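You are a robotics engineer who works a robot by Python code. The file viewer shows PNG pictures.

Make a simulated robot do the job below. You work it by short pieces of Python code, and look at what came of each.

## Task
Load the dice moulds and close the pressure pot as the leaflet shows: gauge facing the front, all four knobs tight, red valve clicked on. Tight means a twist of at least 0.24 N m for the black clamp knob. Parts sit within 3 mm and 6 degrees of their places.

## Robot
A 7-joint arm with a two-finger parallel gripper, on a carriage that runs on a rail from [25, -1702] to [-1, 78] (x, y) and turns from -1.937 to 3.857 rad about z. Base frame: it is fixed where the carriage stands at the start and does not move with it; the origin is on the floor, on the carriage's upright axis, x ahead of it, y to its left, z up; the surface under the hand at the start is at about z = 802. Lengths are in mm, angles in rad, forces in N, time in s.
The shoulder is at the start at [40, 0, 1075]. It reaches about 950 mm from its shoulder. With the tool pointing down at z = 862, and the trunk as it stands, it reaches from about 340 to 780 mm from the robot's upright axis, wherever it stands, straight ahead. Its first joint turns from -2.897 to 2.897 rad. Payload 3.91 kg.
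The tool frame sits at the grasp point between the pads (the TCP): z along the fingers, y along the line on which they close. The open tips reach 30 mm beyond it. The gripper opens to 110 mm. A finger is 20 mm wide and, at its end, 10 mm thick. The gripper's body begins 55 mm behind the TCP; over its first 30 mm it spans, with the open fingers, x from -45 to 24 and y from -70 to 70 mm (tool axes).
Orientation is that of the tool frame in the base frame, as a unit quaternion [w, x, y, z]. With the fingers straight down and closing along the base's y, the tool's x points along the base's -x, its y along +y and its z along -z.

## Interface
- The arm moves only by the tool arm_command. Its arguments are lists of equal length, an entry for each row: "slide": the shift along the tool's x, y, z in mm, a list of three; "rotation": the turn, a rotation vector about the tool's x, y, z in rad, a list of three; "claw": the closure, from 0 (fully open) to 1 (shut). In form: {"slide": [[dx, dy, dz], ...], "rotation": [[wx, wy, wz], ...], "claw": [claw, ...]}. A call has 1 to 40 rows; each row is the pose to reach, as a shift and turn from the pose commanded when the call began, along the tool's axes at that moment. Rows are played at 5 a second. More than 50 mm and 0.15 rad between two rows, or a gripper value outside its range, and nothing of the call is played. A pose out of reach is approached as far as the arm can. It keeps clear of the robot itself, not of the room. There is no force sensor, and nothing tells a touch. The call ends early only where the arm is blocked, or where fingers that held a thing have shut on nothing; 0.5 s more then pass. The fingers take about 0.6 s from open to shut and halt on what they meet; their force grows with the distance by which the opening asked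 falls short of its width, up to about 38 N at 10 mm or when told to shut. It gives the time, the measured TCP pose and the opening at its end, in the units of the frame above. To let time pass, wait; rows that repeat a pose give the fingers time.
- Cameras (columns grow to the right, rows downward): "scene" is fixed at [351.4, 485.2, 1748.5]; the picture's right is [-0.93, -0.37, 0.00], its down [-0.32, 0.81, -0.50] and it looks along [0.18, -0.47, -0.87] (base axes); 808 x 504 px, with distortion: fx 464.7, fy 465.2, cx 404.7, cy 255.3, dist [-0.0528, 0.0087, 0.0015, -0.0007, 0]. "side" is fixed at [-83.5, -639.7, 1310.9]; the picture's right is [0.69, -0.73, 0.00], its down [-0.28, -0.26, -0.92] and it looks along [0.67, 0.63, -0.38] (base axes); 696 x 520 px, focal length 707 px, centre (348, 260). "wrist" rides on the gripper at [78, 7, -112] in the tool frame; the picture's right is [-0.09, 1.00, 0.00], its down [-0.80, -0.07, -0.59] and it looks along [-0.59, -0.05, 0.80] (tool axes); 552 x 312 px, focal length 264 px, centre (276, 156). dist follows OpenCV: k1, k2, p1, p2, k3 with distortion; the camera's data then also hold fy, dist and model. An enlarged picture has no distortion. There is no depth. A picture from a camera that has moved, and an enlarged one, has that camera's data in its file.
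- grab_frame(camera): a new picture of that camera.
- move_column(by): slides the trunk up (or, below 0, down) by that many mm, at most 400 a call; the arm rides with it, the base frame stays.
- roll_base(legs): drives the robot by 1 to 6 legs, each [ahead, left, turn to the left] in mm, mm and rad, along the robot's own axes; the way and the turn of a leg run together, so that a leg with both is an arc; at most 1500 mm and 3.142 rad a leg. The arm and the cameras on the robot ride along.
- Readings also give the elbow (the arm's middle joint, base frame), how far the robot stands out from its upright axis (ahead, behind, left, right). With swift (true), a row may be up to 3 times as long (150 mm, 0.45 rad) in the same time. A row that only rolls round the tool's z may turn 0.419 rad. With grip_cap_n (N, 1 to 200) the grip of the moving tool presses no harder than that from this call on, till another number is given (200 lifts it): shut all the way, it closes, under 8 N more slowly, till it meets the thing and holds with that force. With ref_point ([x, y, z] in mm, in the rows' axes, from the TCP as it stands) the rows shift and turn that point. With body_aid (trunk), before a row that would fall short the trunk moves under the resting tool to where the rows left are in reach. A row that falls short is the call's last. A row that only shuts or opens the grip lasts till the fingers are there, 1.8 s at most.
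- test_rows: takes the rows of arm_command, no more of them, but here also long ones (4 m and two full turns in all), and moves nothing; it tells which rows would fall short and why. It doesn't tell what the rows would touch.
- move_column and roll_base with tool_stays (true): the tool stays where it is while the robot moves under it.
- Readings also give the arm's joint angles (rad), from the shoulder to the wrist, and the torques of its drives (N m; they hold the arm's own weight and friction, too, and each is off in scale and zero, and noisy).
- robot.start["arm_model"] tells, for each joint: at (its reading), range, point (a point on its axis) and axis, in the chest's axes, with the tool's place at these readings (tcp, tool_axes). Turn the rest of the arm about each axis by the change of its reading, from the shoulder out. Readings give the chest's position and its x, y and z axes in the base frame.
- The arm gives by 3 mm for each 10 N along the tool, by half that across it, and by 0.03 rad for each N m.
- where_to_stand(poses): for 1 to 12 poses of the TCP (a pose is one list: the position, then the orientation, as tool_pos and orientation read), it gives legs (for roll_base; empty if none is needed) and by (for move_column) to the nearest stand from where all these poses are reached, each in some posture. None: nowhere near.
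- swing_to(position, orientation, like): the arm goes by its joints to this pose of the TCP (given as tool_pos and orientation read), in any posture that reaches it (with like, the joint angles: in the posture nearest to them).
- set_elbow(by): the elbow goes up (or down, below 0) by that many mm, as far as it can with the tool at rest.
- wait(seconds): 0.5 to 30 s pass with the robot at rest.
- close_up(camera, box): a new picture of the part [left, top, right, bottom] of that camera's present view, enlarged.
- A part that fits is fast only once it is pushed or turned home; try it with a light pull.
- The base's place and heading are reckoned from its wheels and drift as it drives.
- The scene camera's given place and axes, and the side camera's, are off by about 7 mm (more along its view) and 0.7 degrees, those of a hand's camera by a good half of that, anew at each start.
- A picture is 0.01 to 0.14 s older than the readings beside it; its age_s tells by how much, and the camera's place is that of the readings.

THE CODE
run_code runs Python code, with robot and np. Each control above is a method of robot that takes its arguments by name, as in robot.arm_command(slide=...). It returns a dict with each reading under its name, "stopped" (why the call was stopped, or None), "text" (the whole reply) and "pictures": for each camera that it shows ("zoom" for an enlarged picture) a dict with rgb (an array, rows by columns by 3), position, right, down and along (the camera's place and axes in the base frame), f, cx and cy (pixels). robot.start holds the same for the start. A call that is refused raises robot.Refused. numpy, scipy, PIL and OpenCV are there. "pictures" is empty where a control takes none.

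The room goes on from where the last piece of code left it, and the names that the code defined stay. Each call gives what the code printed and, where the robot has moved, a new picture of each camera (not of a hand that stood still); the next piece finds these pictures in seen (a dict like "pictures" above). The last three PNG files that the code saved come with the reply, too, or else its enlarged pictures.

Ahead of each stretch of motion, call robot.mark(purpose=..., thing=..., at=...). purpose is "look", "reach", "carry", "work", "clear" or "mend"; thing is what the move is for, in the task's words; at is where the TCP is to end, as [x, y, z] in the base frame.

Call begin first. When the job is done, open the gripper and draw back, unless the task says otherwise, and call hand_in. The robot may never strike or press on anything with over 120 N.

Request:
begin()

```text
The code runs in /workdir/runs/start0.
time: 0.0
tool_pos: [406.6, -407.8, 1152.1]
orientation: [0.0, 0.0, 1.0, 0.001]
finger_gap: 110.0
joint angles: [0.962, 0.426, 0.175, 1.391, -0.073, 1.332, -0.785]
joint torques: [-0.91, -18.14, 0.69, -9.19, -0.04, -0.05, -0.08]
elbow: [156.1, -153.4, 1407.0]
trunk travel left (down, up): [-520.0, 70.0]
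robot x, y, heading: [-0.9, -2.5, -0.0]
stands out: [461.0, 209.0, 290.0, 1913.0]
chest position: [-0.3, -0.5, 1075.8]
chest axes: [[1.0, 0.0, 0.0], [0.0, 1.0, 0.0], [0.0, 0.0, 1.0]]
at 0 s; pictures: scene, wrist, side
```

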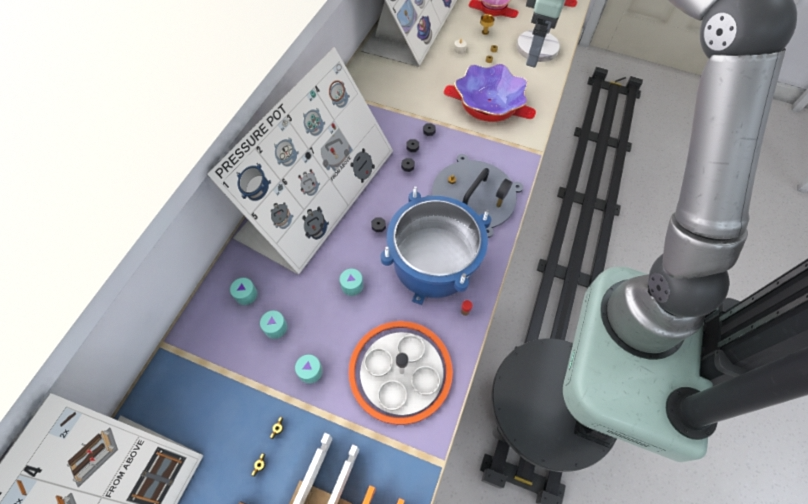

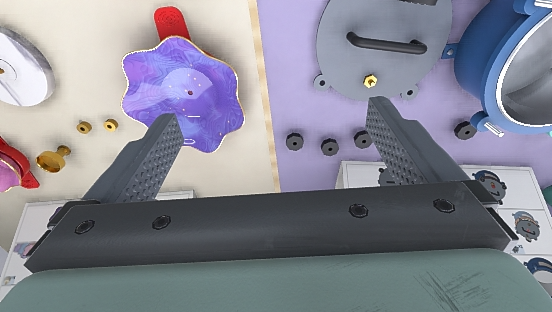

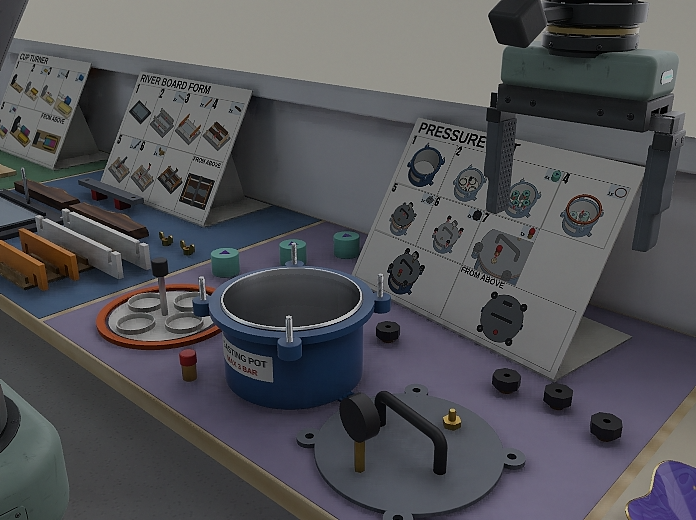

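```python
from PIL import Image
def save(p,name):
    Image.fromarray(p['rgb']).save(name)
print(robot.start.keys())
print(robot.start['arm_model'])
r=robot.close_up(camera='side',box=[350,100,660,390]); print(r['text']); print(r['pictures']['zoom']['rgb'].shape); save(r['pictures']['zoom'],'a.png')
r=robot.close_up(camera='scene',box=[200,40,400,280]); save(r['pictures']['zoom'],'b.png'); print({k:v for k,v in r['pictures']['zoom'].items() if k!='rgb'})
```

```text
dict_keys(['stopped', 'text', 'time', 'tool_pos', 'orientation', 'finger_gap', 'joint angles', 'joint torques', 'elbow', 'trunk travel left (down, up)', 'robot x, y, heading', 'stands out', 'chest position', 'chest axes', 'pictures', 'arm_model'])
{'at': [0.9608, 0.42551, 0.17366, 1.3912, -0.07348, 1.33116, -0.7847], 'range': [[-2.86234, 2.86234], [-1.46608, 2.05949], [-2.56563, 2.56563], [0.03491, 2.56563], [-2.86234, 2.86234], [-2.00713, 2.00713], [-3.00197, 3.00197]], 'point': [[40.0, 0.0, -160.0], [40.0, 0.0, 0.0], [67.0, -38.6, 103.8], [154.6, -152.6, 330.8], [238.2, -240.0, 340.0], [406.4, -408.1, 282.0], [406.4, -408.1, 212.0]], 'axis': [[0.0, 0.0, -1.0], [0.8197, 0.5728, 0.0], [0.2364, -0.3383, 0.9108], [0.7172, 0.6932, 0.0713], [0.6873, -0.6866, -0.2373], [0.7067, 0.7075, 0.0], [0.0, 0.0, -1.0]], 'slides': [False, False, False, False, False, False, False], 'tcp': [406.4, -408.1, 77.0], 'tool_axes': [[-1.0, 0.0001, 0.0], [0.0001, 1.0, 0.0], [0.0, 0.0, -1.0]]}
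1.79 times; it has an f, cx and cy of its own
(520, 696, 3)
{'position': array([ 351.4,  485.2, 1748.5]), 'right': array([-0.9304, -0.3666,  0.    ]), 'down': array([-0.3176,  0.8058, -0.4999]), 'along': array([ 0.1833, -0.4651, -0.8661]), 'f': 960.9, 'cx': 624.9, 'cy': 455.2, 'age_s': 0.041}
at 0 s; pictures: a.png, b.png
```

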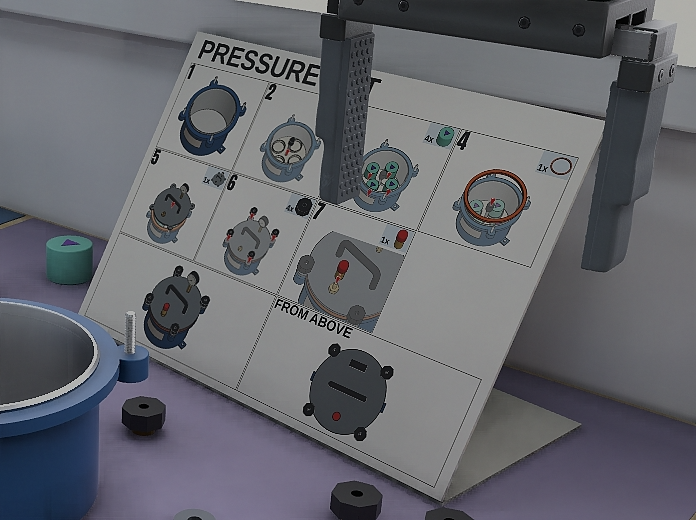

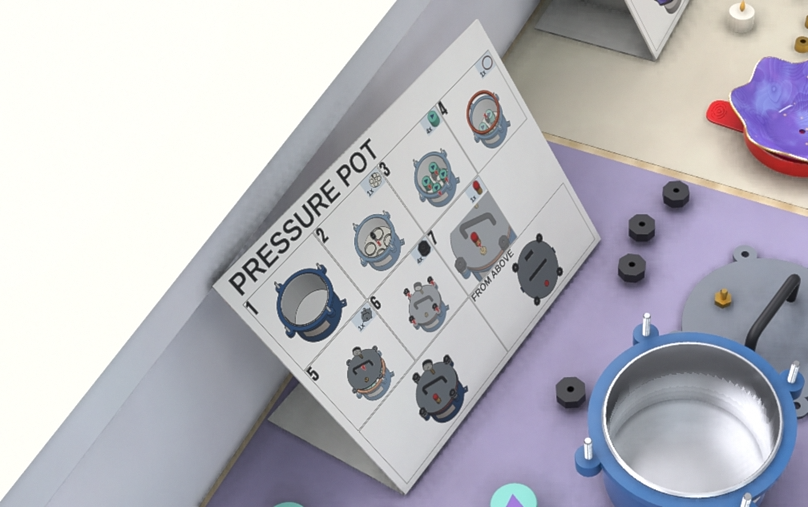

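```python
def zoom(cam,box,name=None):
    r=robot.close_up(camera=cam,box=box); p=r['pictures']['zoom']
    if name: save(p,name)
    return p
def br(p,name,g=1.5):
    Image.fromarray(np.clip(p['rgb'].astype(float)*g,0,255).astype(np.uint8)).save(name)
br(zoom('side',[385,130,505,220]),'a.png')
br(zoom('side',[495,160,615,250]),'b.png')
br(zoom('side',[375,180,495,270]),'c.png')
```

```text
at 0 s; pictures: a.png, b.png, c.png
```

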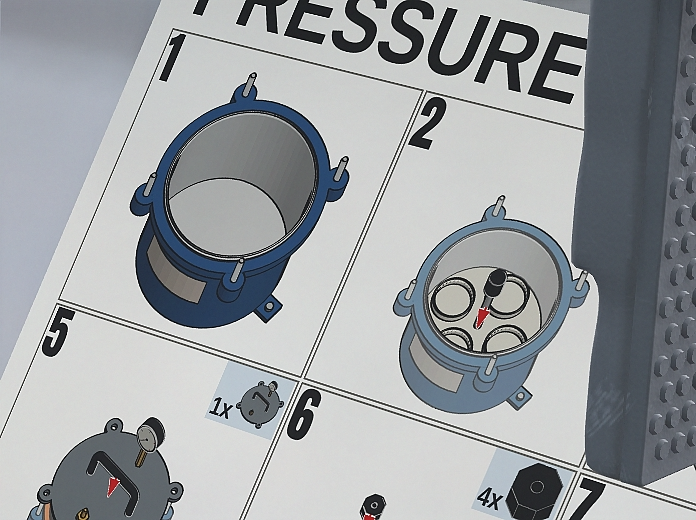

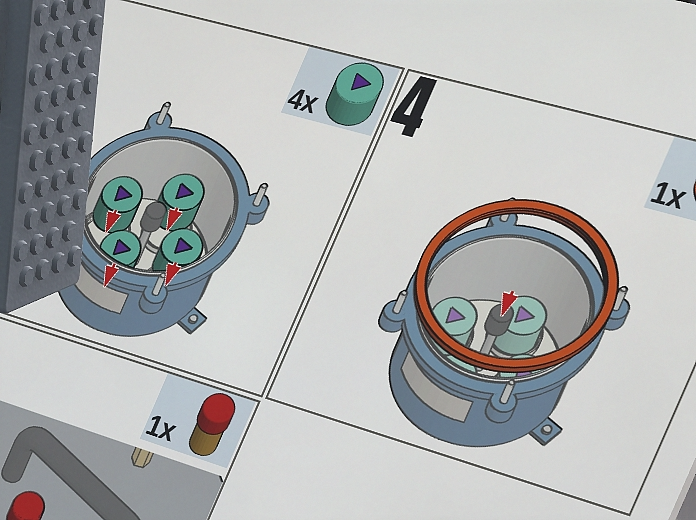

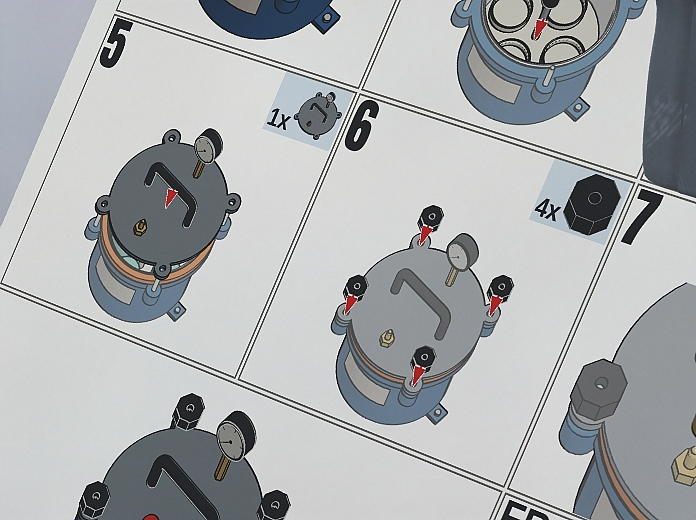

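```python
br(zoom('side',[445,205,565,295]),'a.png')
br(zoom('side',[445,270,565,360]),'b.png')
br(zoom('side',[350,230,470,320]),'c.png')
```

```text
at 0 s; pictures: a.png, b.png, c.png
```

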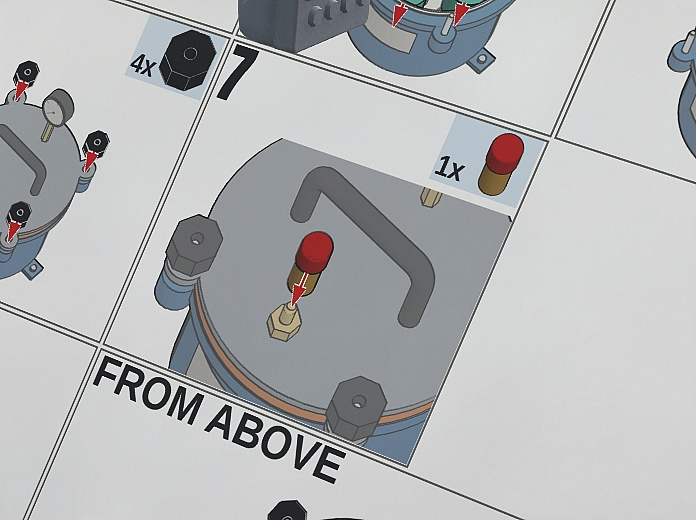

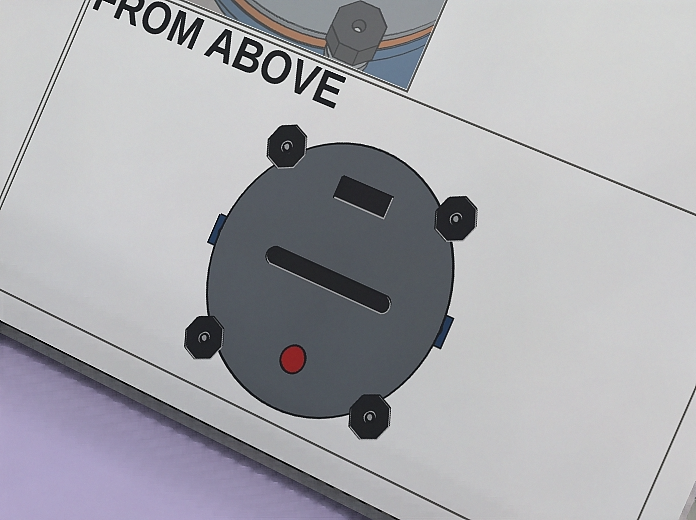

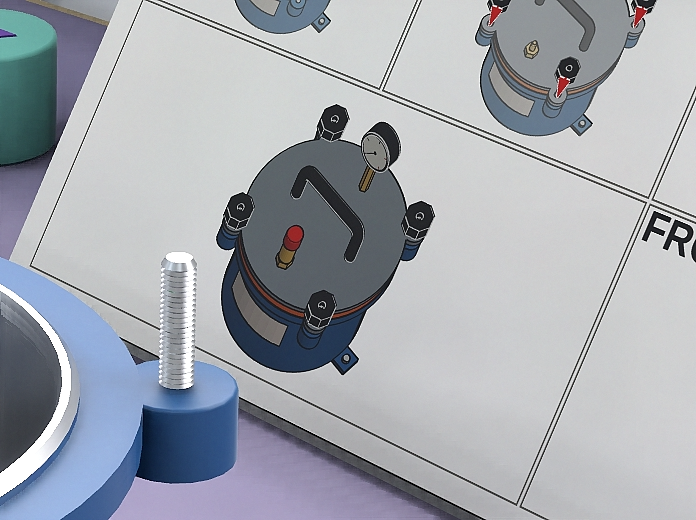

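```python
Z={}
Z['s_pot']=zoom('side',[180,230,410,410]); br(Z['s_pot'],'a.png')
Z['s_tray']=zoom('side',[85,235,255,365]); br(Z['s_tray'],'b.png')
Z['s_lid']=zoom('side',[290,360,530,520]); br(Z['s_lid'],'c.png')
```

```text
at 0 s; pictures: a.png, b.png, c.png
```

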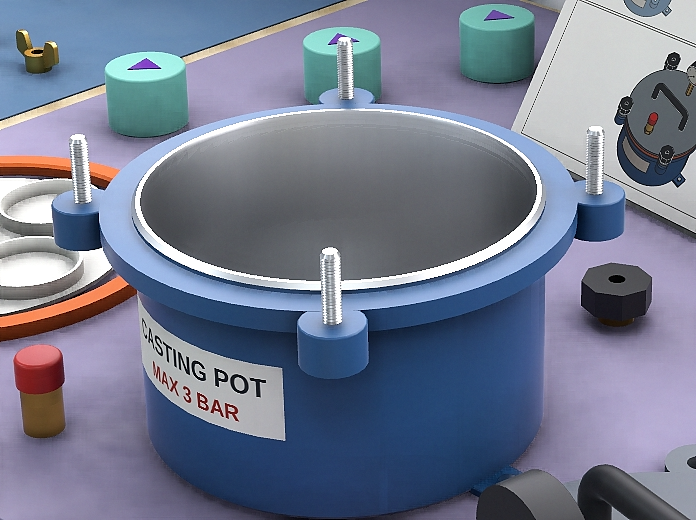

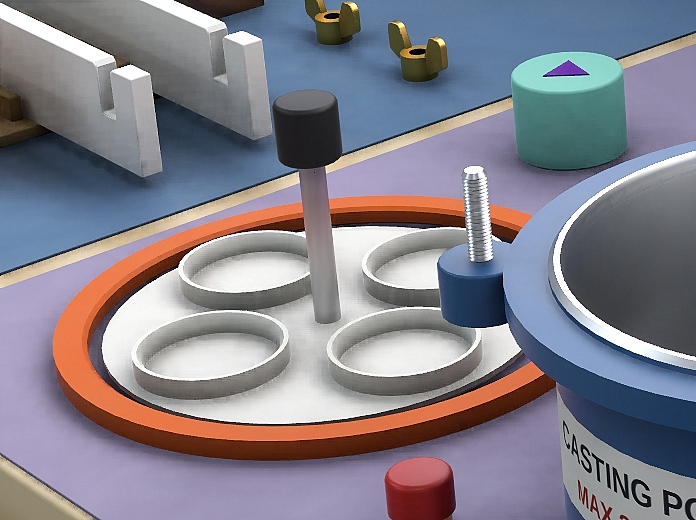

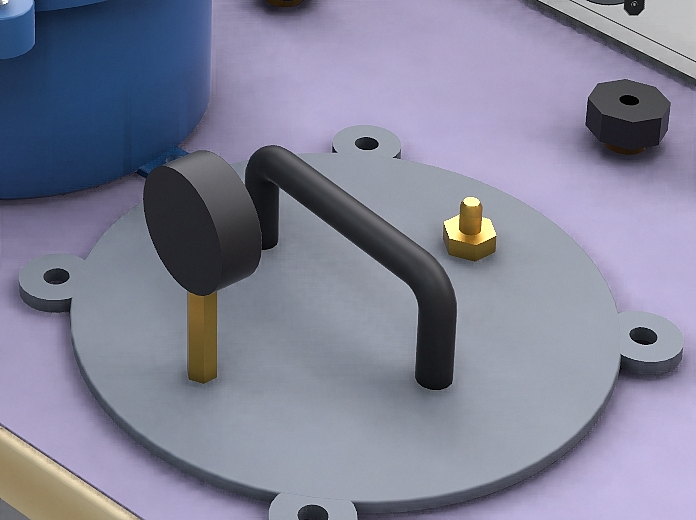

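```python
Z['c_pot']=zoom('scene',[365,180,505,320],'a.png')
Z['c_tray']=zoom('scene',[340,312,465,432],'b.png')
Z['c_lid']=zoom('scene',[390,115,535,245],'c.png')
```

```text
at 0 s; pictures: a.png, b.png, c.png
```

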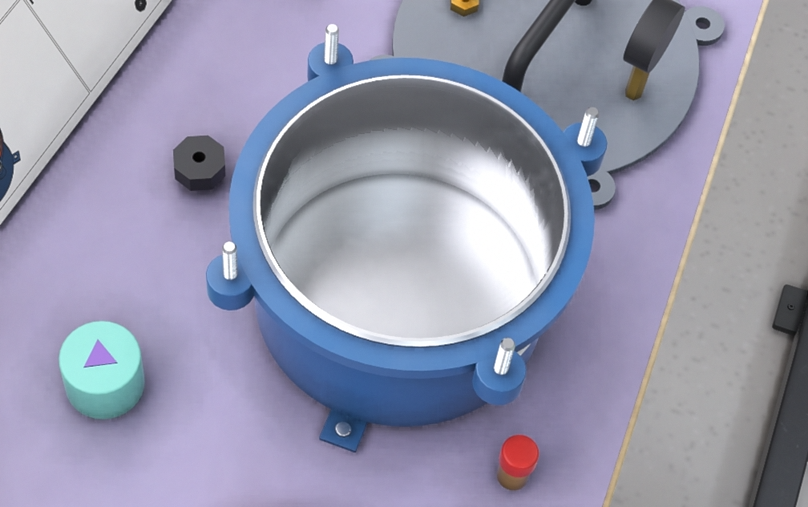

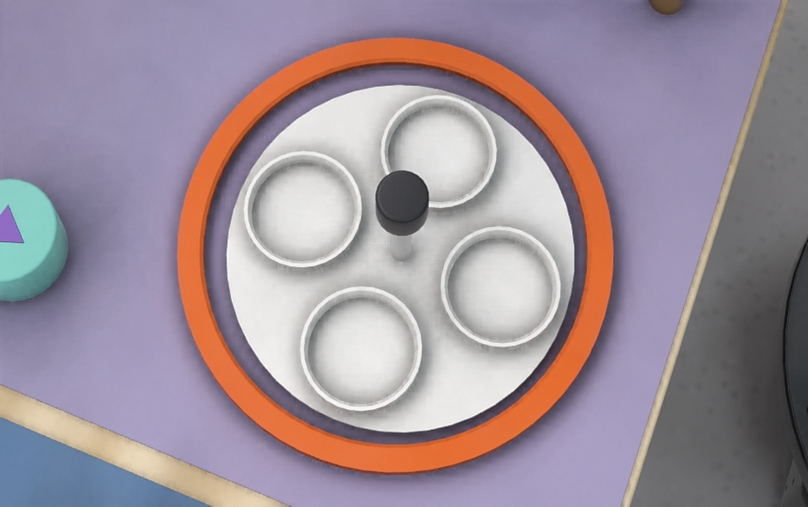

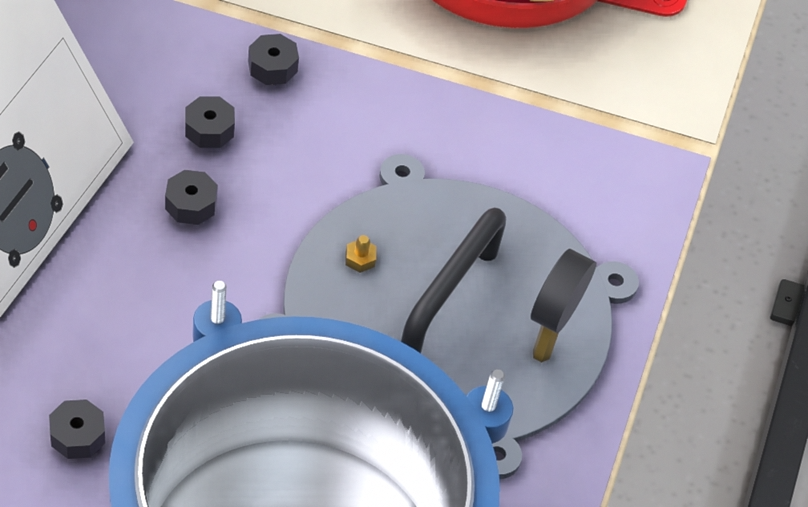

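```python
Z['w0_lid']=zoom('wrist',[290,0,480,110],'a.png')
Z['w0_knobs']=zoom('wrist',[275,100,415,180],'b.png')
Z['w0_pot']=zoom('wrist',[400,0,552,150],'c.png')
for k in ['w0_lid','w0_knobs','w0_pot']:
    print({a:v for a,v in Z[k].items() if a!='rgb'}, Z[k]['rgb'].shape)
print({a:v for a,v in robot.start['pictures']['wrist'].items() if a!='rgb'})
print({a:v for a,v in robot.start['pictures']['scene'].items() if a!='rgb'})
print({a:v for a,v in robot.start['pictures']['side'].items() if a!='rgb'})
print(robot.start['orientation'],robot.start['tool_pos'])
print([m for m in dir(robot) if not m.startswith('_')])
```

```text
{'position': array([ 328. , -400.4, 1262.1]), 'right': array([8.810e-02, 9.961e-01, 2.000e-04]), 'down': array([ 0.8008, -0.0709,  0.5947]), 'along': array([ 0.5924, -0.0523, -0.8039]), 'f': 748.9, 'cx': -33.2, 'cy': 442.5, 'age_s': 0.05} (312, 552, 3)
{'position': array([ 328. , -400.4, 1262.1]), 'right': array([8.810e-02, 9.961e-01, 2.000e-04]), 'down': array([ 0.8008, -0.0709,  0.5947]), 'along': array([ 0.5924, -0.0523, -0.8039]), 'f': 1029.7, 'cx': 6.9, 'cy': 218.4, 'age_s': 0.05} (312, 552, 3)
{'position': array([ 328. , -400.4, 1262.1]), 'right': array([8.810e-02, 9.961e-01, 2.000e-04]), 'down': array([ 0.8008, -0.0709,  0.5947]), 'along': array([ 0.5924, -0.0523, -0.8039]), 'f': 549.2, 'cx': -22.1, 'cy': 324.5, 'age_s': 0.05} (312, 552, 3)
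{'position': array([ 328. , -400.4, 1262.1]), 'right': array([8.810e-02, 9.961e-01, 2.000e-04]), 'down': array([ 0.8008, -0.0709,  0.5947]), 'along': array([ 0.5924, -0.0523, -0.8039]), 'f': 264.0, 'cx': 276.0, 'cy': 156.0, 'age_s': 0.05}
{'position': array([ 351.4,  485.2, 1748.5]), 'right': array([-0.9304, -0.3666,  0.    ]), 'down': array([-0.3176,  0.8058, -0.4999]), 'along': array([ 0.1833, -0.4651, -0.8661]), 'f': 464.7, 'cx': 404.7, 'cy': 255.3, 'fy': 465.2, 'dist': array([-0.0528,  0.0087,  0.0015, -0.0007,  0.    ]), 'model': 'radial', 'age_s': 0.041}
{'position': array([ -83.5, -639.7, 1310.9]), 'right': array([ 0.6851, -0.7284,  0.    ]), 'down': array([-0.28  , -0.2634, -0.9232]), 'along': array([ 0.6725,  0.6325, -0.3844]), 'f': 707.2, 'cx': 348.0, 'cy': 260.0, 'age_s': 0.049}
[0.0, 0.0, 1.0, 0.001] [406.6, -407.8, 1152.1]
['Refused', 'start']
at 0 s; pictures: a.png, b.png, c.png
```

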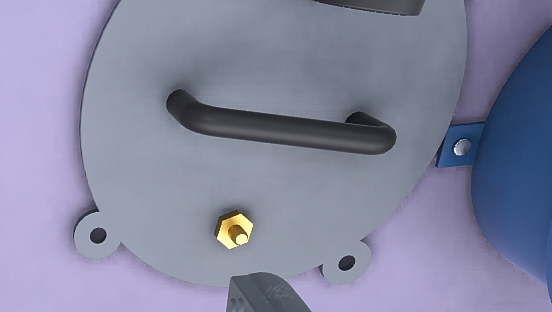

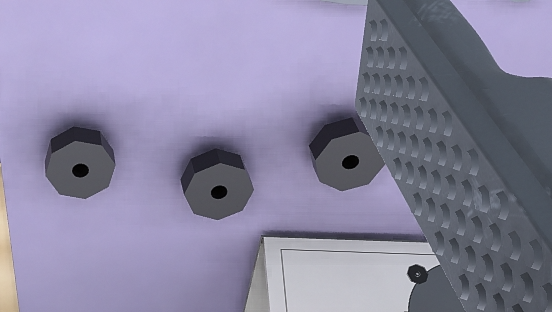

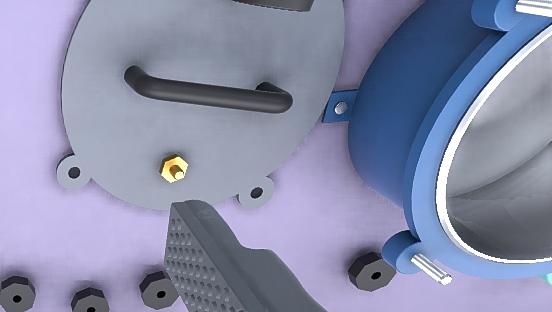

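```python
import cv2
from scipy.spatial.transform import Rotation as Rot
from scipy.optimize import least_squares
def camR(p):
    M=np.array([p['right'],p['down'],p['along']]).T
    U,S,Vt=np.linalg.svd(M); return U@Vt
def ray(p,u,v):
    d=camR(p)@np.array([(u-p['cx'])/p['f'],(v-p['cy'])/p['f'],1.0]); return np.array(p['position'],float),d/np.linalg.norm(d)
def proj(p,X):
    c=(np.asarray(X,float)-p['position'])@camR(p)
    return np.stack([p['cx']+p['f']*c[...,0]/c[...,2],p['cy']+p['f']*c[...,1]/c[...,2]],-1)
def onz(p,u,v,z):
    o,d=ray(p,u,v); return o+d*(z-o[2])/d[2]
def tri(obs):
    A=np.zeros((3,3));b=np.zeros(3);rs=[]
    for p,u,v in obs:
        o,d=ray(p,u,v);M=np.eye(3)-np.outer(d,d);A+=M;b+=M@o;rs.append((o,M))
    X=np.linalg.solve(A,b); return X.round(1),[round(float(np.linalg.norm(M@(X-o))),1) for o,M in rs]
np.set_printoptions(suppress=True,precision=3,linewidth=160)
Z['s_knobs']=zoom('side',[480,345,640,465]); br(Z['s_knobs'],'a.png')
Z['c_moulds']=zoom('scene',[215,260,385,390],'b.png')
Z['c_hand']=zoom('scene',[480,0,615,84],'c.png')
print(tri([(Z['s_pot'],330,251),(Z['c_pot'],592,113)]))
print(tri([(Z['s_pot'],78,137),(Z['c_pot'],507,344)]))
print(tri([(Z['s_pot'],345,39),(Z['c_pot'],229,246)]))
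print(tri([(Z['s_pot'],595,129),(Z['c_pot'],332,29)]))
```

```text
(array([ 393.9, -105.5,  946.9]), [5.4, 5.4])
(array([392.8,  56.9, 946.2]), [5.9, 5.9])
(array([554.3,  57.6, 948. ]), [7.2, 7.2])
(array([ 555.3, -104.2,  948.4]), [7.2, 7.2])
at 0 s; pictures: a.png, b.png, c.png
```

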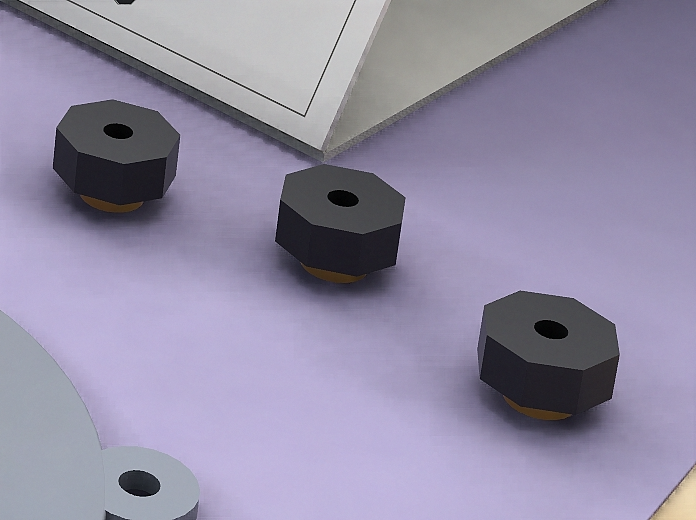

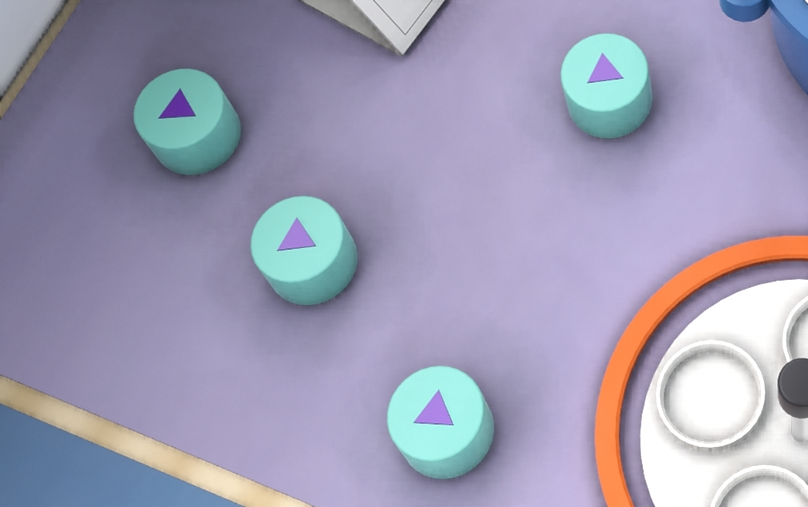

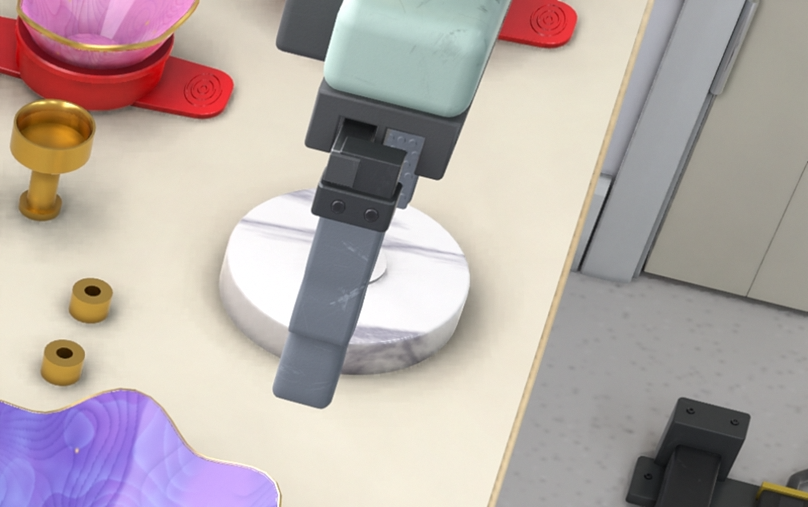

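```python
Z['s_hand']=zoom('side',[440,0,696,260]); br(Z['s_hand'],'a.png',2)
Z['s_f1']=zoom('side',[440,140,560,230]); br(Z['s_f1'],'b.png',2)
Z['s_f2']=zoom('side',[576,175,696,265]); br(Z['s_f2'],'c.png',2)
```

```text
at 0 s; pictures: a.png, b.png, c.png
```

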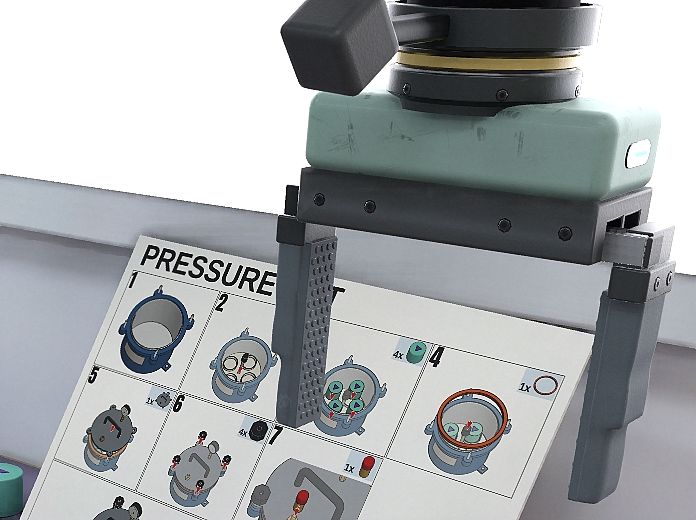

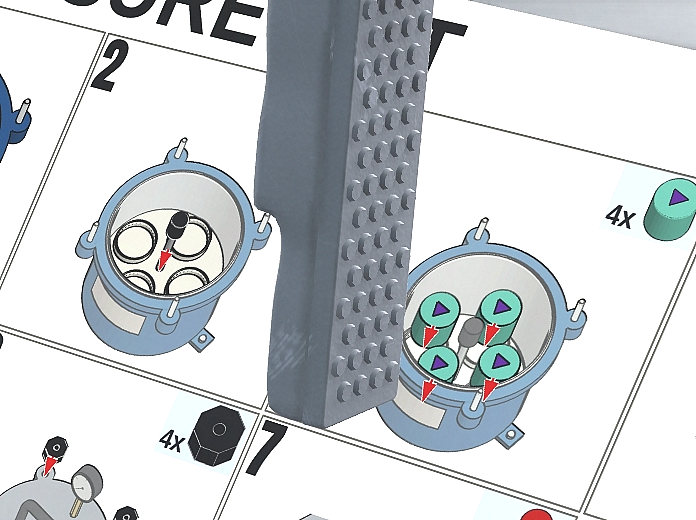

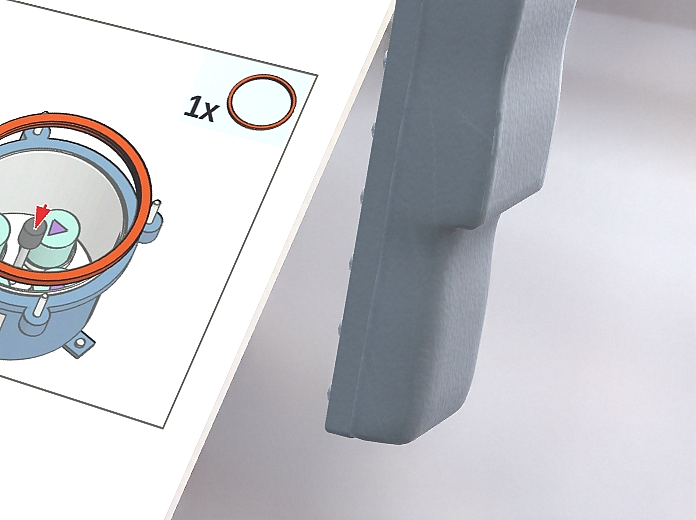

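```python
Z['w_f1']=zoom('wrist',[120,100,212,152],'a.png')
Z['w_f2']=zoom('wrist',[340,85,432,137],'b.png')
Z['w_f']=zoom('wrist',[40,60,520,300],'c.png')
T0=np.array(robot.start['tool_pos'])
for k in ['w_f1','w_f2']:
  for sy in (-1,1):
    for sx in (-1,1):
      for yy in (55,65):
        print(k,sx,sy*yy,proj(Z[k],T0+[sx*10,sy*yy,-30]))
```

```text
w_f1 -1 -55 [367.58   93.997]
w_f1 -1 -65 [268.945 101.96 ]
w_f1 1 -55 [424.183 261.791]
w_f1 1 -65 [332.295 268.676]
w_f1 -1 55 [1497.728    2.753]
w_f1 -1 65 [1604.759   -5.888]
w_f1 1 55 [1473.956  183.134]
w_f1 1 65 [1573.084  175.706]
w_f2 -1 -55 [-952.42   183.997]
w_f2 -1 -65 [-1051.055   191.96 ]
w_f2 1 -55 [-895.817  351.791]
w_f2 1 -65 [-987.705  358.676]
w_f2 -1 55 [177.728  92.753]
w_f2 -1 65 [284.759  84.112]
w_f2 1 55 [153.956 273.134]
w_f2 1 65 [253.084 265.706]
at 0 s; pictures: a.png, b.png, c.png
```

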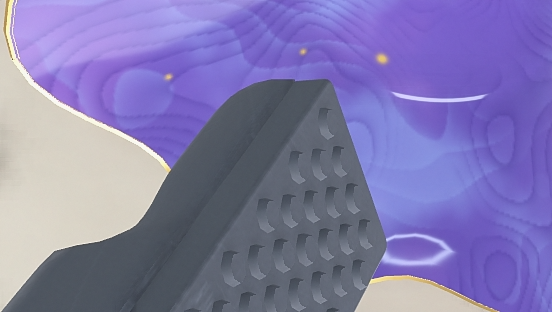

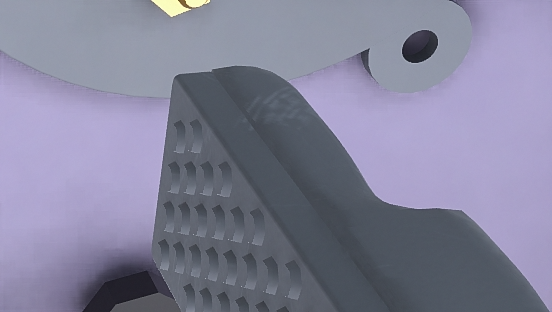

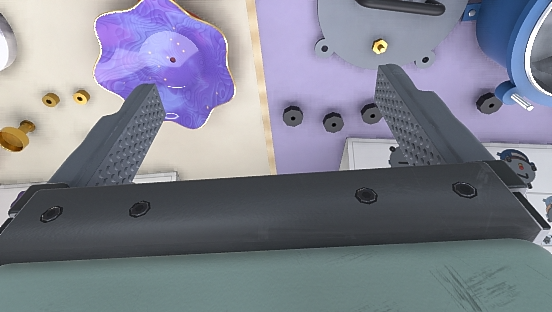

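```python
def quatR(q): return Rot.from_quat([q[1],q[2],q[3],q[0]]).as_matrix()
def Rquat(R):
    q=Rot.from_matrix(R).as_quat(); return [float(q[3]),float(q[0]),float(q[1]),float(q[2])]
ST=dict(robot.start)
for k,p in Z.items():
    p['cam']={'s':'side','c':'scene','w':'wrist'}[k[0]]; p['T']=np.array(ST['tool_pos'],float); p['Rt']=quatR(ST['orientation']); p['gap']=ST['finger_gap']
def zoom(cam,box,name=None,key=None,g=1):
    r=robot.close_up(camera=cam,box=[int(round(b)) for b in box]); p=r['pictures']['zoom']
    p['cam']=cam; p['T']=np.array(ST['tool_pos'],float); p['Rt']=quatR(ST['orientation']); p['gap']=ST['finger_gap']
    if name: br(p,name,g)
    if key: Z[key]=p
    return p
OBS={
'S1':[('s_pot',330,251),('c_pot',592,113),('c_lid',497,375)],
'S2':[('s_pot',78,137),('c_pot',507,344),('s_tray',474,171)],
'S3':[('s_pot',345,39),('c_pot',229,246)],
'S4':[('s_pot',595,129),('c_pot',332,29),('w0_pot',447,279)],
'K1':[('s_pot',617,279),('c_pot',199,157),('w0_pot',376,274)],
'K2':[('s_knobs',118,131),('c_lid',191,190),('w0_knobs',350,162)],
'K3':[('s_knobs',343,198),('c_lid',210,115),('w0_knobs',219,192)],
'K4':[('s_knobs',551,329),('c_lid',274,52),('w0_knobs',80,170)],
'L1':[('s_lid',643,336),('c_lid',402,171),('w0_lid',98,235)],
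'L2':[('s_lid',366,143),('w0_lid',347,263)],
'L4':[('s_lid',313,514),('c_lid',616,280)],
'N':[('s_lid',471,201),('c_lid',363,239),('w0_lid',242,239)],
'TK':[('s_tray',305,100),('c_tray',402,196)],
'V':[('s_pot',38,355),('c_pot',520,450)],
'M1':[('s_tray',568,70),('c_moulds',435.5,412.5)],
}
# tool-fixed pad corners: (sx,sy) in tool frame
FOBS=[('w_f1',1,-1,330,79),('w_f1',-1,-1,387,245),('w_f2',1,1,175,74),('w_f2',-1,1,152,253),
      ('s_f1',1,1,325,428),('s_f1',-1,1,394,399),('s_f2',1,-1,325,431)]
def corr(p,x):
    i={'scene':0,'side':6,'wrist':12}[p['cam']]
    R=camR(p); q=dict(p)
    q['position']=np.array(p['position'])+R@x[i:i+3]
    R2=R@Rot.from_rotvec(x[i+3:i+6]).as_matrix()
    q['right'],q['down'],q['along']=R2.T
    return q
def BA(verbose=True):
    names=list(OBS)
    X0=[tri([(Z[k],u,v) for k,u,v in OBS[n]])[0] for n in names]
    x0=np.r_[np.zeros(18),0,0,0,np.ravel(X0)]
    def res(x,show=False):
        r=[]
        C={}
        def c(k):
            if k not in C: C[k]=corr(Z[k],x)
            return C[k]
        P=dict(zip(names,x[21:].reshape(-1,3)))
        for n in names:
            for k,u,v in OBS[n]:
                e=proj(c(k),P[n])-[u,v]; s=np.linalg.norm(P[n]-c(k)['position'])/Z[k]['f']
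                sig=np.hypot(0.8*s,0.35 if Z[k]['cam']=='wrist' else 0.1)
                r+=list(e*s/sig)
                if show: print(n,k,(e*s).round(2))
        for k,sx,sy,u,v in FOBS:
            p=Z[k]; X=p['T']+p['Rt']@np.array([sx*(10+x[18]),sy*(p['gap']/2+0.7+x[19]),30+x[20]])
            e=proj(c(k),X)-[u,v]; s=np.linalg.norm(X-c(k)['position'])/p['f']
            r+=list(e*s/0.4)
            if show: print('F',k,(e*s).round(2))
        for i,(a,b) in zip((0,6,12),((5,0.008),(5,0.008),(3,0.005))):
            r+=list(x[i:i+3]/np.array([a,a,a*1.6]))+list(x[i+3:i+6]/b)
        r+=list(x[18:21]/0.5)
        r+=extra(P)
        return np.array(r)
    s=least_squares(res,x0,x_scale='jac')
    if verbose: res(s.x,True)
    cov=np.linalg.inv(s.jac.T@s.jac); sd=np.sqrt(np.diag(cov))
    print('cost',s.cost,len(s.fun)-len(x0)); print(s.x[:18].reshape(3,6).round(4)); print(sd[:18].reshape(3,6)); print(s.x[18:21])
    P=dict(zip(names,s.x[21:].reshape(-1,3)))
    for n,d in zip(names,sd[21:].reshape(-1,3)): print(n,P[n].round(1),d.round(1))
    return s.x[:21],P
def extra(P):
    r=[]
    for grp in (['S1','S2','S3','S4'],['K1','K2','K3','K4'],['L1','L2','L4']):
        m=np.mean([P[g][2] for g in grp]); r+=[(P[g][2]-m)/0.2 for g in grp]
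    return r
CX,P=BA()
```

```text
S1 s_pot [-0.17  0.07]
S1 c_pot [-0.16 -0.28]
S1 c_lid [-0.04 -0.05]
S2 s_pot [-0.04  0.21]
S2 c_pot [ 0.09 -0.1 ]
S2 s_tray [ 0.01 -0.23]
S3 s_pot [0.15 0.19]
S3 c_pot [-0.01  0.23]
S4 s_pot [-0.01 -0.04]
S4 c_pot [0.09 0.15]
S4 w0_pot [-0.21  0.17]
K1 s_pot [-0.02  0.01]
K1 c_pot [0.16 0.26]
K1 w0_pot [-0.37  0.66]
K2 s_knobs [ 0.1  -0.12]
K2 c_lid [0.07 0.12]
K2 w0_knobs [ 0.12 -0.38]
K3 s_knobs [-0.01 -0.03]
K3 c_lid [-0.14 -0.11]
K3 w0_knobs [-0.11 -0.23]
K4 s_knobs [-0.02  0.06]
K4 c_lid [-0.11 -0.14]
K4 w0_knobs [0.08 0.04]
L1 s_lid [0.08 0.19]
L1 c_lid [-0.12  0.46]
L1 w0_lid [0.1  0.19]
L2 s_lid [0.11 0.05]
L2 w0_lid [ 0.31 -0.08]
L4 s_lid [-0.12 -0.1 ]
L4 c_lid [ 0.12 -0.59]
N s_lid [ 0.07 -0.08]
N c_lid [0.08 0.22]
N w0_lid [-0.09 -0.07]
TK s_tray [-0.05  0.02]
TK c_tray [-0.05 -0.06]
V s_pot [ 0.24 -0.08]
V c_pot [0.27 0.3 ]
M1 s_tray [-0.22  0.1 ]
M1 c_moulds [-0.2  -0.26]
F w_f1 [-0.07  0.16]
F w_f1 [-0.02  0.02]
F w_f2 [0.01 0.06]
F w_f2 [ 0.08 -0.09]
F s_f1 [-0.14  0.14]
F s_f1 [ 0.36 -0.23]
F s_f2 [-0.27  0.19]
cost 13.395452418088073 58
[[-2.5    0.1    3.509 -0.016  0.005 -0.014]
 [-1.752  0.506  4.332 -0.001  0.002 -0.001]
 [ 2.068  2.57   2.527  0.007  0.     0.002]]
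[[3.528 3.071 5.255 0.002 0.003 0.003]
 [1.967 1.319 2.885 0.002 0.003 0.002]
 [0.515 0.587 1.072 0.003 0.003 0.002]]
[-0.424  0.314 -0.003]
S1 [394.1 -98.3 940.2] [1.3 1.8 1.4]
S2 [391.8  63.4 940.1] [1.5 2.5 1.5]
S3 [553.8  64.9 940.2] [1.8 2.6 1.5]
S4 [555.7 -96.5 940.2] [1.6 1.8 1.5]
K1 [628.  -52.1 820.4] [2.1 2.2 2.1]
K2 [ 631.9 -249.3  820.3] [2.  1.3 2.1]
K3 [ 644.7 -315.5  820.4] [2.  1.1 2.1]
K4 [ 624.8 -386.7  820.4] [1.9 1.  2.1]
L1 [ 510.1 -331.4  805.3] [1.5 0.9 2.2]
L2 [ 542.9 -171.7  805.2] [1.8 1.6 2.2]
L4 [ 350.8 -299.   805.1] [1.2 1.  2.2]
N [ 511.5 -248.8  827.1] [1.5 1.2 2.1]
TK [445.  249.5 894.8] [2.  3.5 1.9]
V [367.1  72.8 836.7] [1.6 2.6 2. ]
M1 [618.4 319.1 836.6] [2.6 3.9 2.4]
at 0 s; pictures: none, as the robot has not moved
```

```python
from scipy.ndimage import map_coordinates, gaussian_filter
def C(k): return corr(Z[k],CX)
def circ(c,r,n=180,a0=0,a1=360):
    a=np.radians(np.linspace(a0,a1,n)); return np.c_[c[0]+r*np.cos(a),c[1]+r*np.sin(a),np.full(n,float(c[2]))]
def overlay(k,curves,name,g=1,sc=2,pts=()):
    p=C(k); im=np.clip(p['rgb'].astype(float)*g,0,255).astype(np.uint8)
    im=cv2.resize(im,None,fx=sc,fy=sc,interpolation=cv2.INTER_CUBIC)
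    cols=[(255,0,0),(0,255,0),(255,255,0),(255,0,255),(0,255,255),(0,0,255)]
    for i,cv in enumerate(curves):
        uv=proj(p,cv)*sc
        for u,v in uv:
            if abs(u)<5000 and abs(v)<5000: cv2.circle(im,(int(round(u)),int(round(v))),1,cols[i%6],-1)
    for X in pts:
        u,v=proj(p,X)*sc; cv2.drawMarker(im,(int(round(u)),int(round(v))),(255,0,0),cv2.MARKER_CROSS,12,1)
    Image.fromarray(im).save(name)
def fitcirc(obs,c0,r0,fixz=None,fixc=False):
    # obs: list of (key,[(u,v),...])
    def res(x):
        z=x[2] if fixz is None else fixz
        r=[]
        for k,pts in obs:
            p=C(k)
            cv=proj(p,circ([x[0],x[1],z],x[3],1441))
            for u,v in pts:
                d=np.linalg.norm(cv-[u,v],axis=1); i=min(max(int(d.argmin()),1),1439)
                t=cv[i+1]-cv[i-1]; t/=np.linalg.norm(t); e=np.array([u,v])-cv[i]
                r.append((e[0]*t[1]-e[1]*t[0])*np.linalg.norm(np.array([x[0],x[1],z])-p['position'])/p['f'])
        if fixz is not None: r.append(x[2]-fixz)
        if fixc: r+=[(x[0]-c0[0])*30,(x[1]-c0[1])*30]
        return r
    s=least_squares(res,np.r_[c0,r0],loss='soft_l1',f_scale=0.3,diff_step=1e-5); return s.x.round(2),round(float(np.sqrt(np.mean(s.fun**2))),2)
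PC=np.mean([P[s] for s in ['S1','S2','S3','S4']],0); print(PC)
print('lip in',fitcirc([('c_pot',[(260,210),(564,215),(410,78),(410,340)]),('s_pot',[(141,198),(538,192),(340,282),(340,112)])],[*PC[:2],915],83))
print('flange',fitcirc([('c_pot',[(230,210),(594,212),(410,58),(410,368)]),('s_pot',[(99,205),(580,195),(250,304),(430,302)])],[*PC[:2],915],100))
print('gask out',fitcirc([('c_tray',[(178,255),(613,255),(395,38),(395,472)]),('s_tray',[(53,340),(280,441),(380,196)])],[445,250,808],100))
print('gask in',fitcirc([('c_tray',[(204,255),(587,255),(395,62),(395,445)]),('s_tray',[(87,338),(280,425),(380,209)])],[445,250,808],88))
print('tray',fitcirc([('c_tray',[(227,258),(574,258),(400,85),(400,432)]),('s_tray',[(102,345),(280,423),(380,226)])],[445,250,804],80))
print('ring A',fitcirc([('c_tray',[(441,286),(560,286),(500,226),(500,346)]),('s_tray',[(132,352),(290,342),(211,311),(211,386)])],[400,250,810],27))
print('ring B',fitcirc([('c_tray',[(381,151),(497,151),(439,95),(439,207)]),('s_tray',[(327,349),(481,340),(404,308),(404,381)])],[445,200,810],27))
print('ring C',fitcirc([('c_tray',[(244,209),(362,209),(303,151),(303,267)])],[490,250,810],27,fixz=811))
print('ring D',fitcirc([('c_tray',[(301,348),(422,348),(361,287),(361,410)]),('s_tray',[(178,264),(250,231),(250,293)])],[445,300,810],27))
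print('mould top',fitcirc([('c_moulds',[(388,414),(485,414),(437,366),(437,462)]),('s_tray',[(511,72),(624,70),(568,52),(568,92)])],[618,319,836],24))
overlay('c_pot',[circ([*PC[:2],z],83) for z in (805,810,815)],'a.png')
```

```text
[473.866 -16.611 940.169]
lip in (array([473.84, -17.05, 912.62,  88.63]), 0.37)
flange (array([473.8 , -17.9 , 909.68, 106.39]), 0.73)
gask out (array([448.17, 247.85, 806.29, 105.64]), 0.17)
gask in (array([448.09, 248.23, 805.73,  93.15]), 0.19)
tray (array([444.91, 249.52, 802.54,  84.53]), 0.15)
ring A (array([393.67, 248.41, 809.94,  28.77]), 0.77)
ring B (array([445.53, 197.81, 810.03,  28.72]), 0.53)
ring C (array([496.18, 250.19, 811.  ,  28.72]), 0.02)
ring D (array([443.88, 300.8 , 810.5 ,  28.57]), 0.3)
mould top (array([617.77, 319.18, 835.73,  24.79]), 0.32)
at 0 s; pictures: a.png
```

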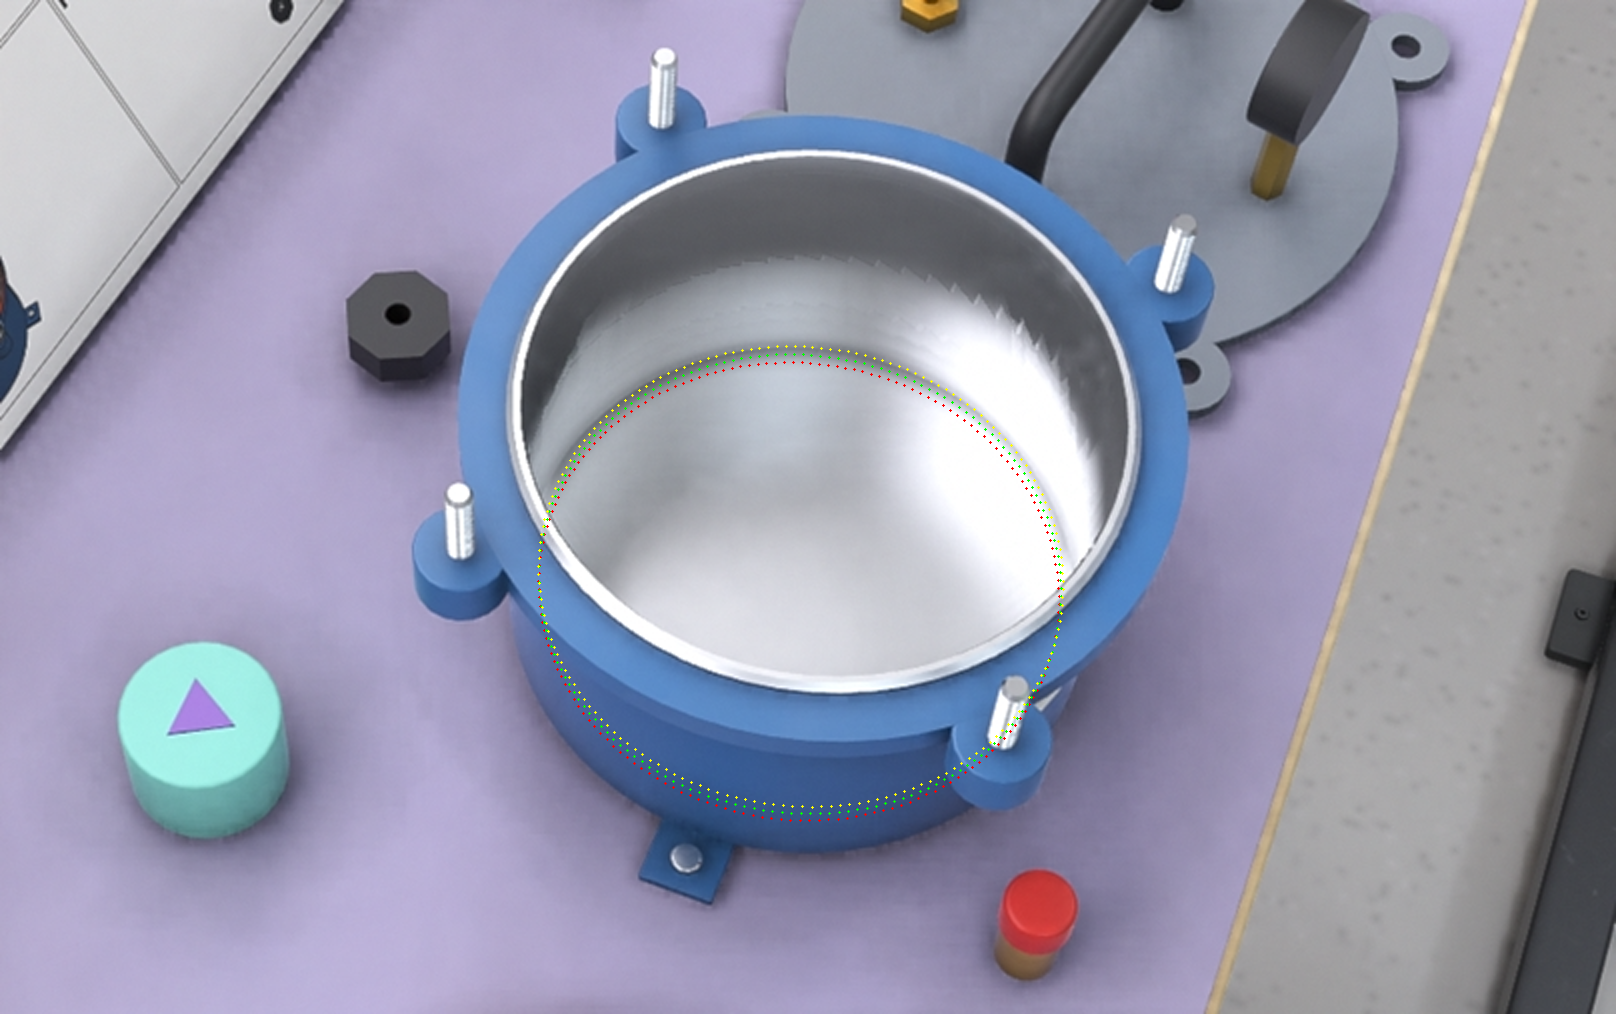

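```python
p=zoom('side',[497,172,553,214],'a.png','s_p3',1.5)
def tris(p,minA=100):
    im=p['rgb'].astype(int); 
    hsv=cv2.cvtColor(p['rgb'],cv2.COLOR_RGB2HSV)
    teal=((hsv[...,0]>70)&(hsv[...,0]<100)&(hsv[...,1]>40)).astype(np.uint8)
    cs,h=cv2.findContours(teal,cv2.RETR_CCOMP,cv2.CHAIN_APPROX_NONE)
    out=[]
    for c,hh in zip(cs,h[0]):
        if hh[3]>=0 and cv2.contourArea(c)>minA:
            a,t=cv2.minEnclosingTriangle(c.astype(np.float32))
            if cv2.contourArea(c)/a>0.8: out.append(t.reshape(3,2))
    return out
print(tris(p))
def tri_yaw(V):
    c=V.mean(0); a=np.arctan2(V[:,1]-c[1],V[:,0]-c[0]); return c,np.degrees(np.angle(np.exp(3j*a).sum())/3)
for t in tris(Z['c_moulds']):
    V=np.array([onz(C('c_moulds'),u,v,836) for u,v in t]); print(tri_yaw(V))
zoom('side',[445,160,501,202],'b.png','s_p2',1.5)
zoom('side',[555,188,611,230],'c.png','s_p4',1.5)
```

```text
[array([[214.61 , 398.171],
       [255.154, 387.359],
       [226.657, 362.029]], dtype=float32), array([[229.652, 247.043],
       [217.756, 282.732],
       [259.212, 271.677]], dtype=float32), array([[358.323, 358.032],
       [346.064, 394.81 ],
       [387.885, 383.9  ]], dtype=float32), array([[349.036, 278.172],
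       [390.85 , 266.768],
       [360.734, 241.408]], dtype=float32)]
(array([618.801, 319.019, 836.   ]), np.float64(48.873509405998874))
(array([731.8  , 263.371, 836.   ]), np.float64(59.6562591850524))
(array([831.295, 221.122, 836.   ]), np.float64(56.16177435453048))
(array([621.894, 110.638, 836.   ]), np.float64(-59.47166117651596))
at 0 s; pictures: a.png, b.png, c.png
```

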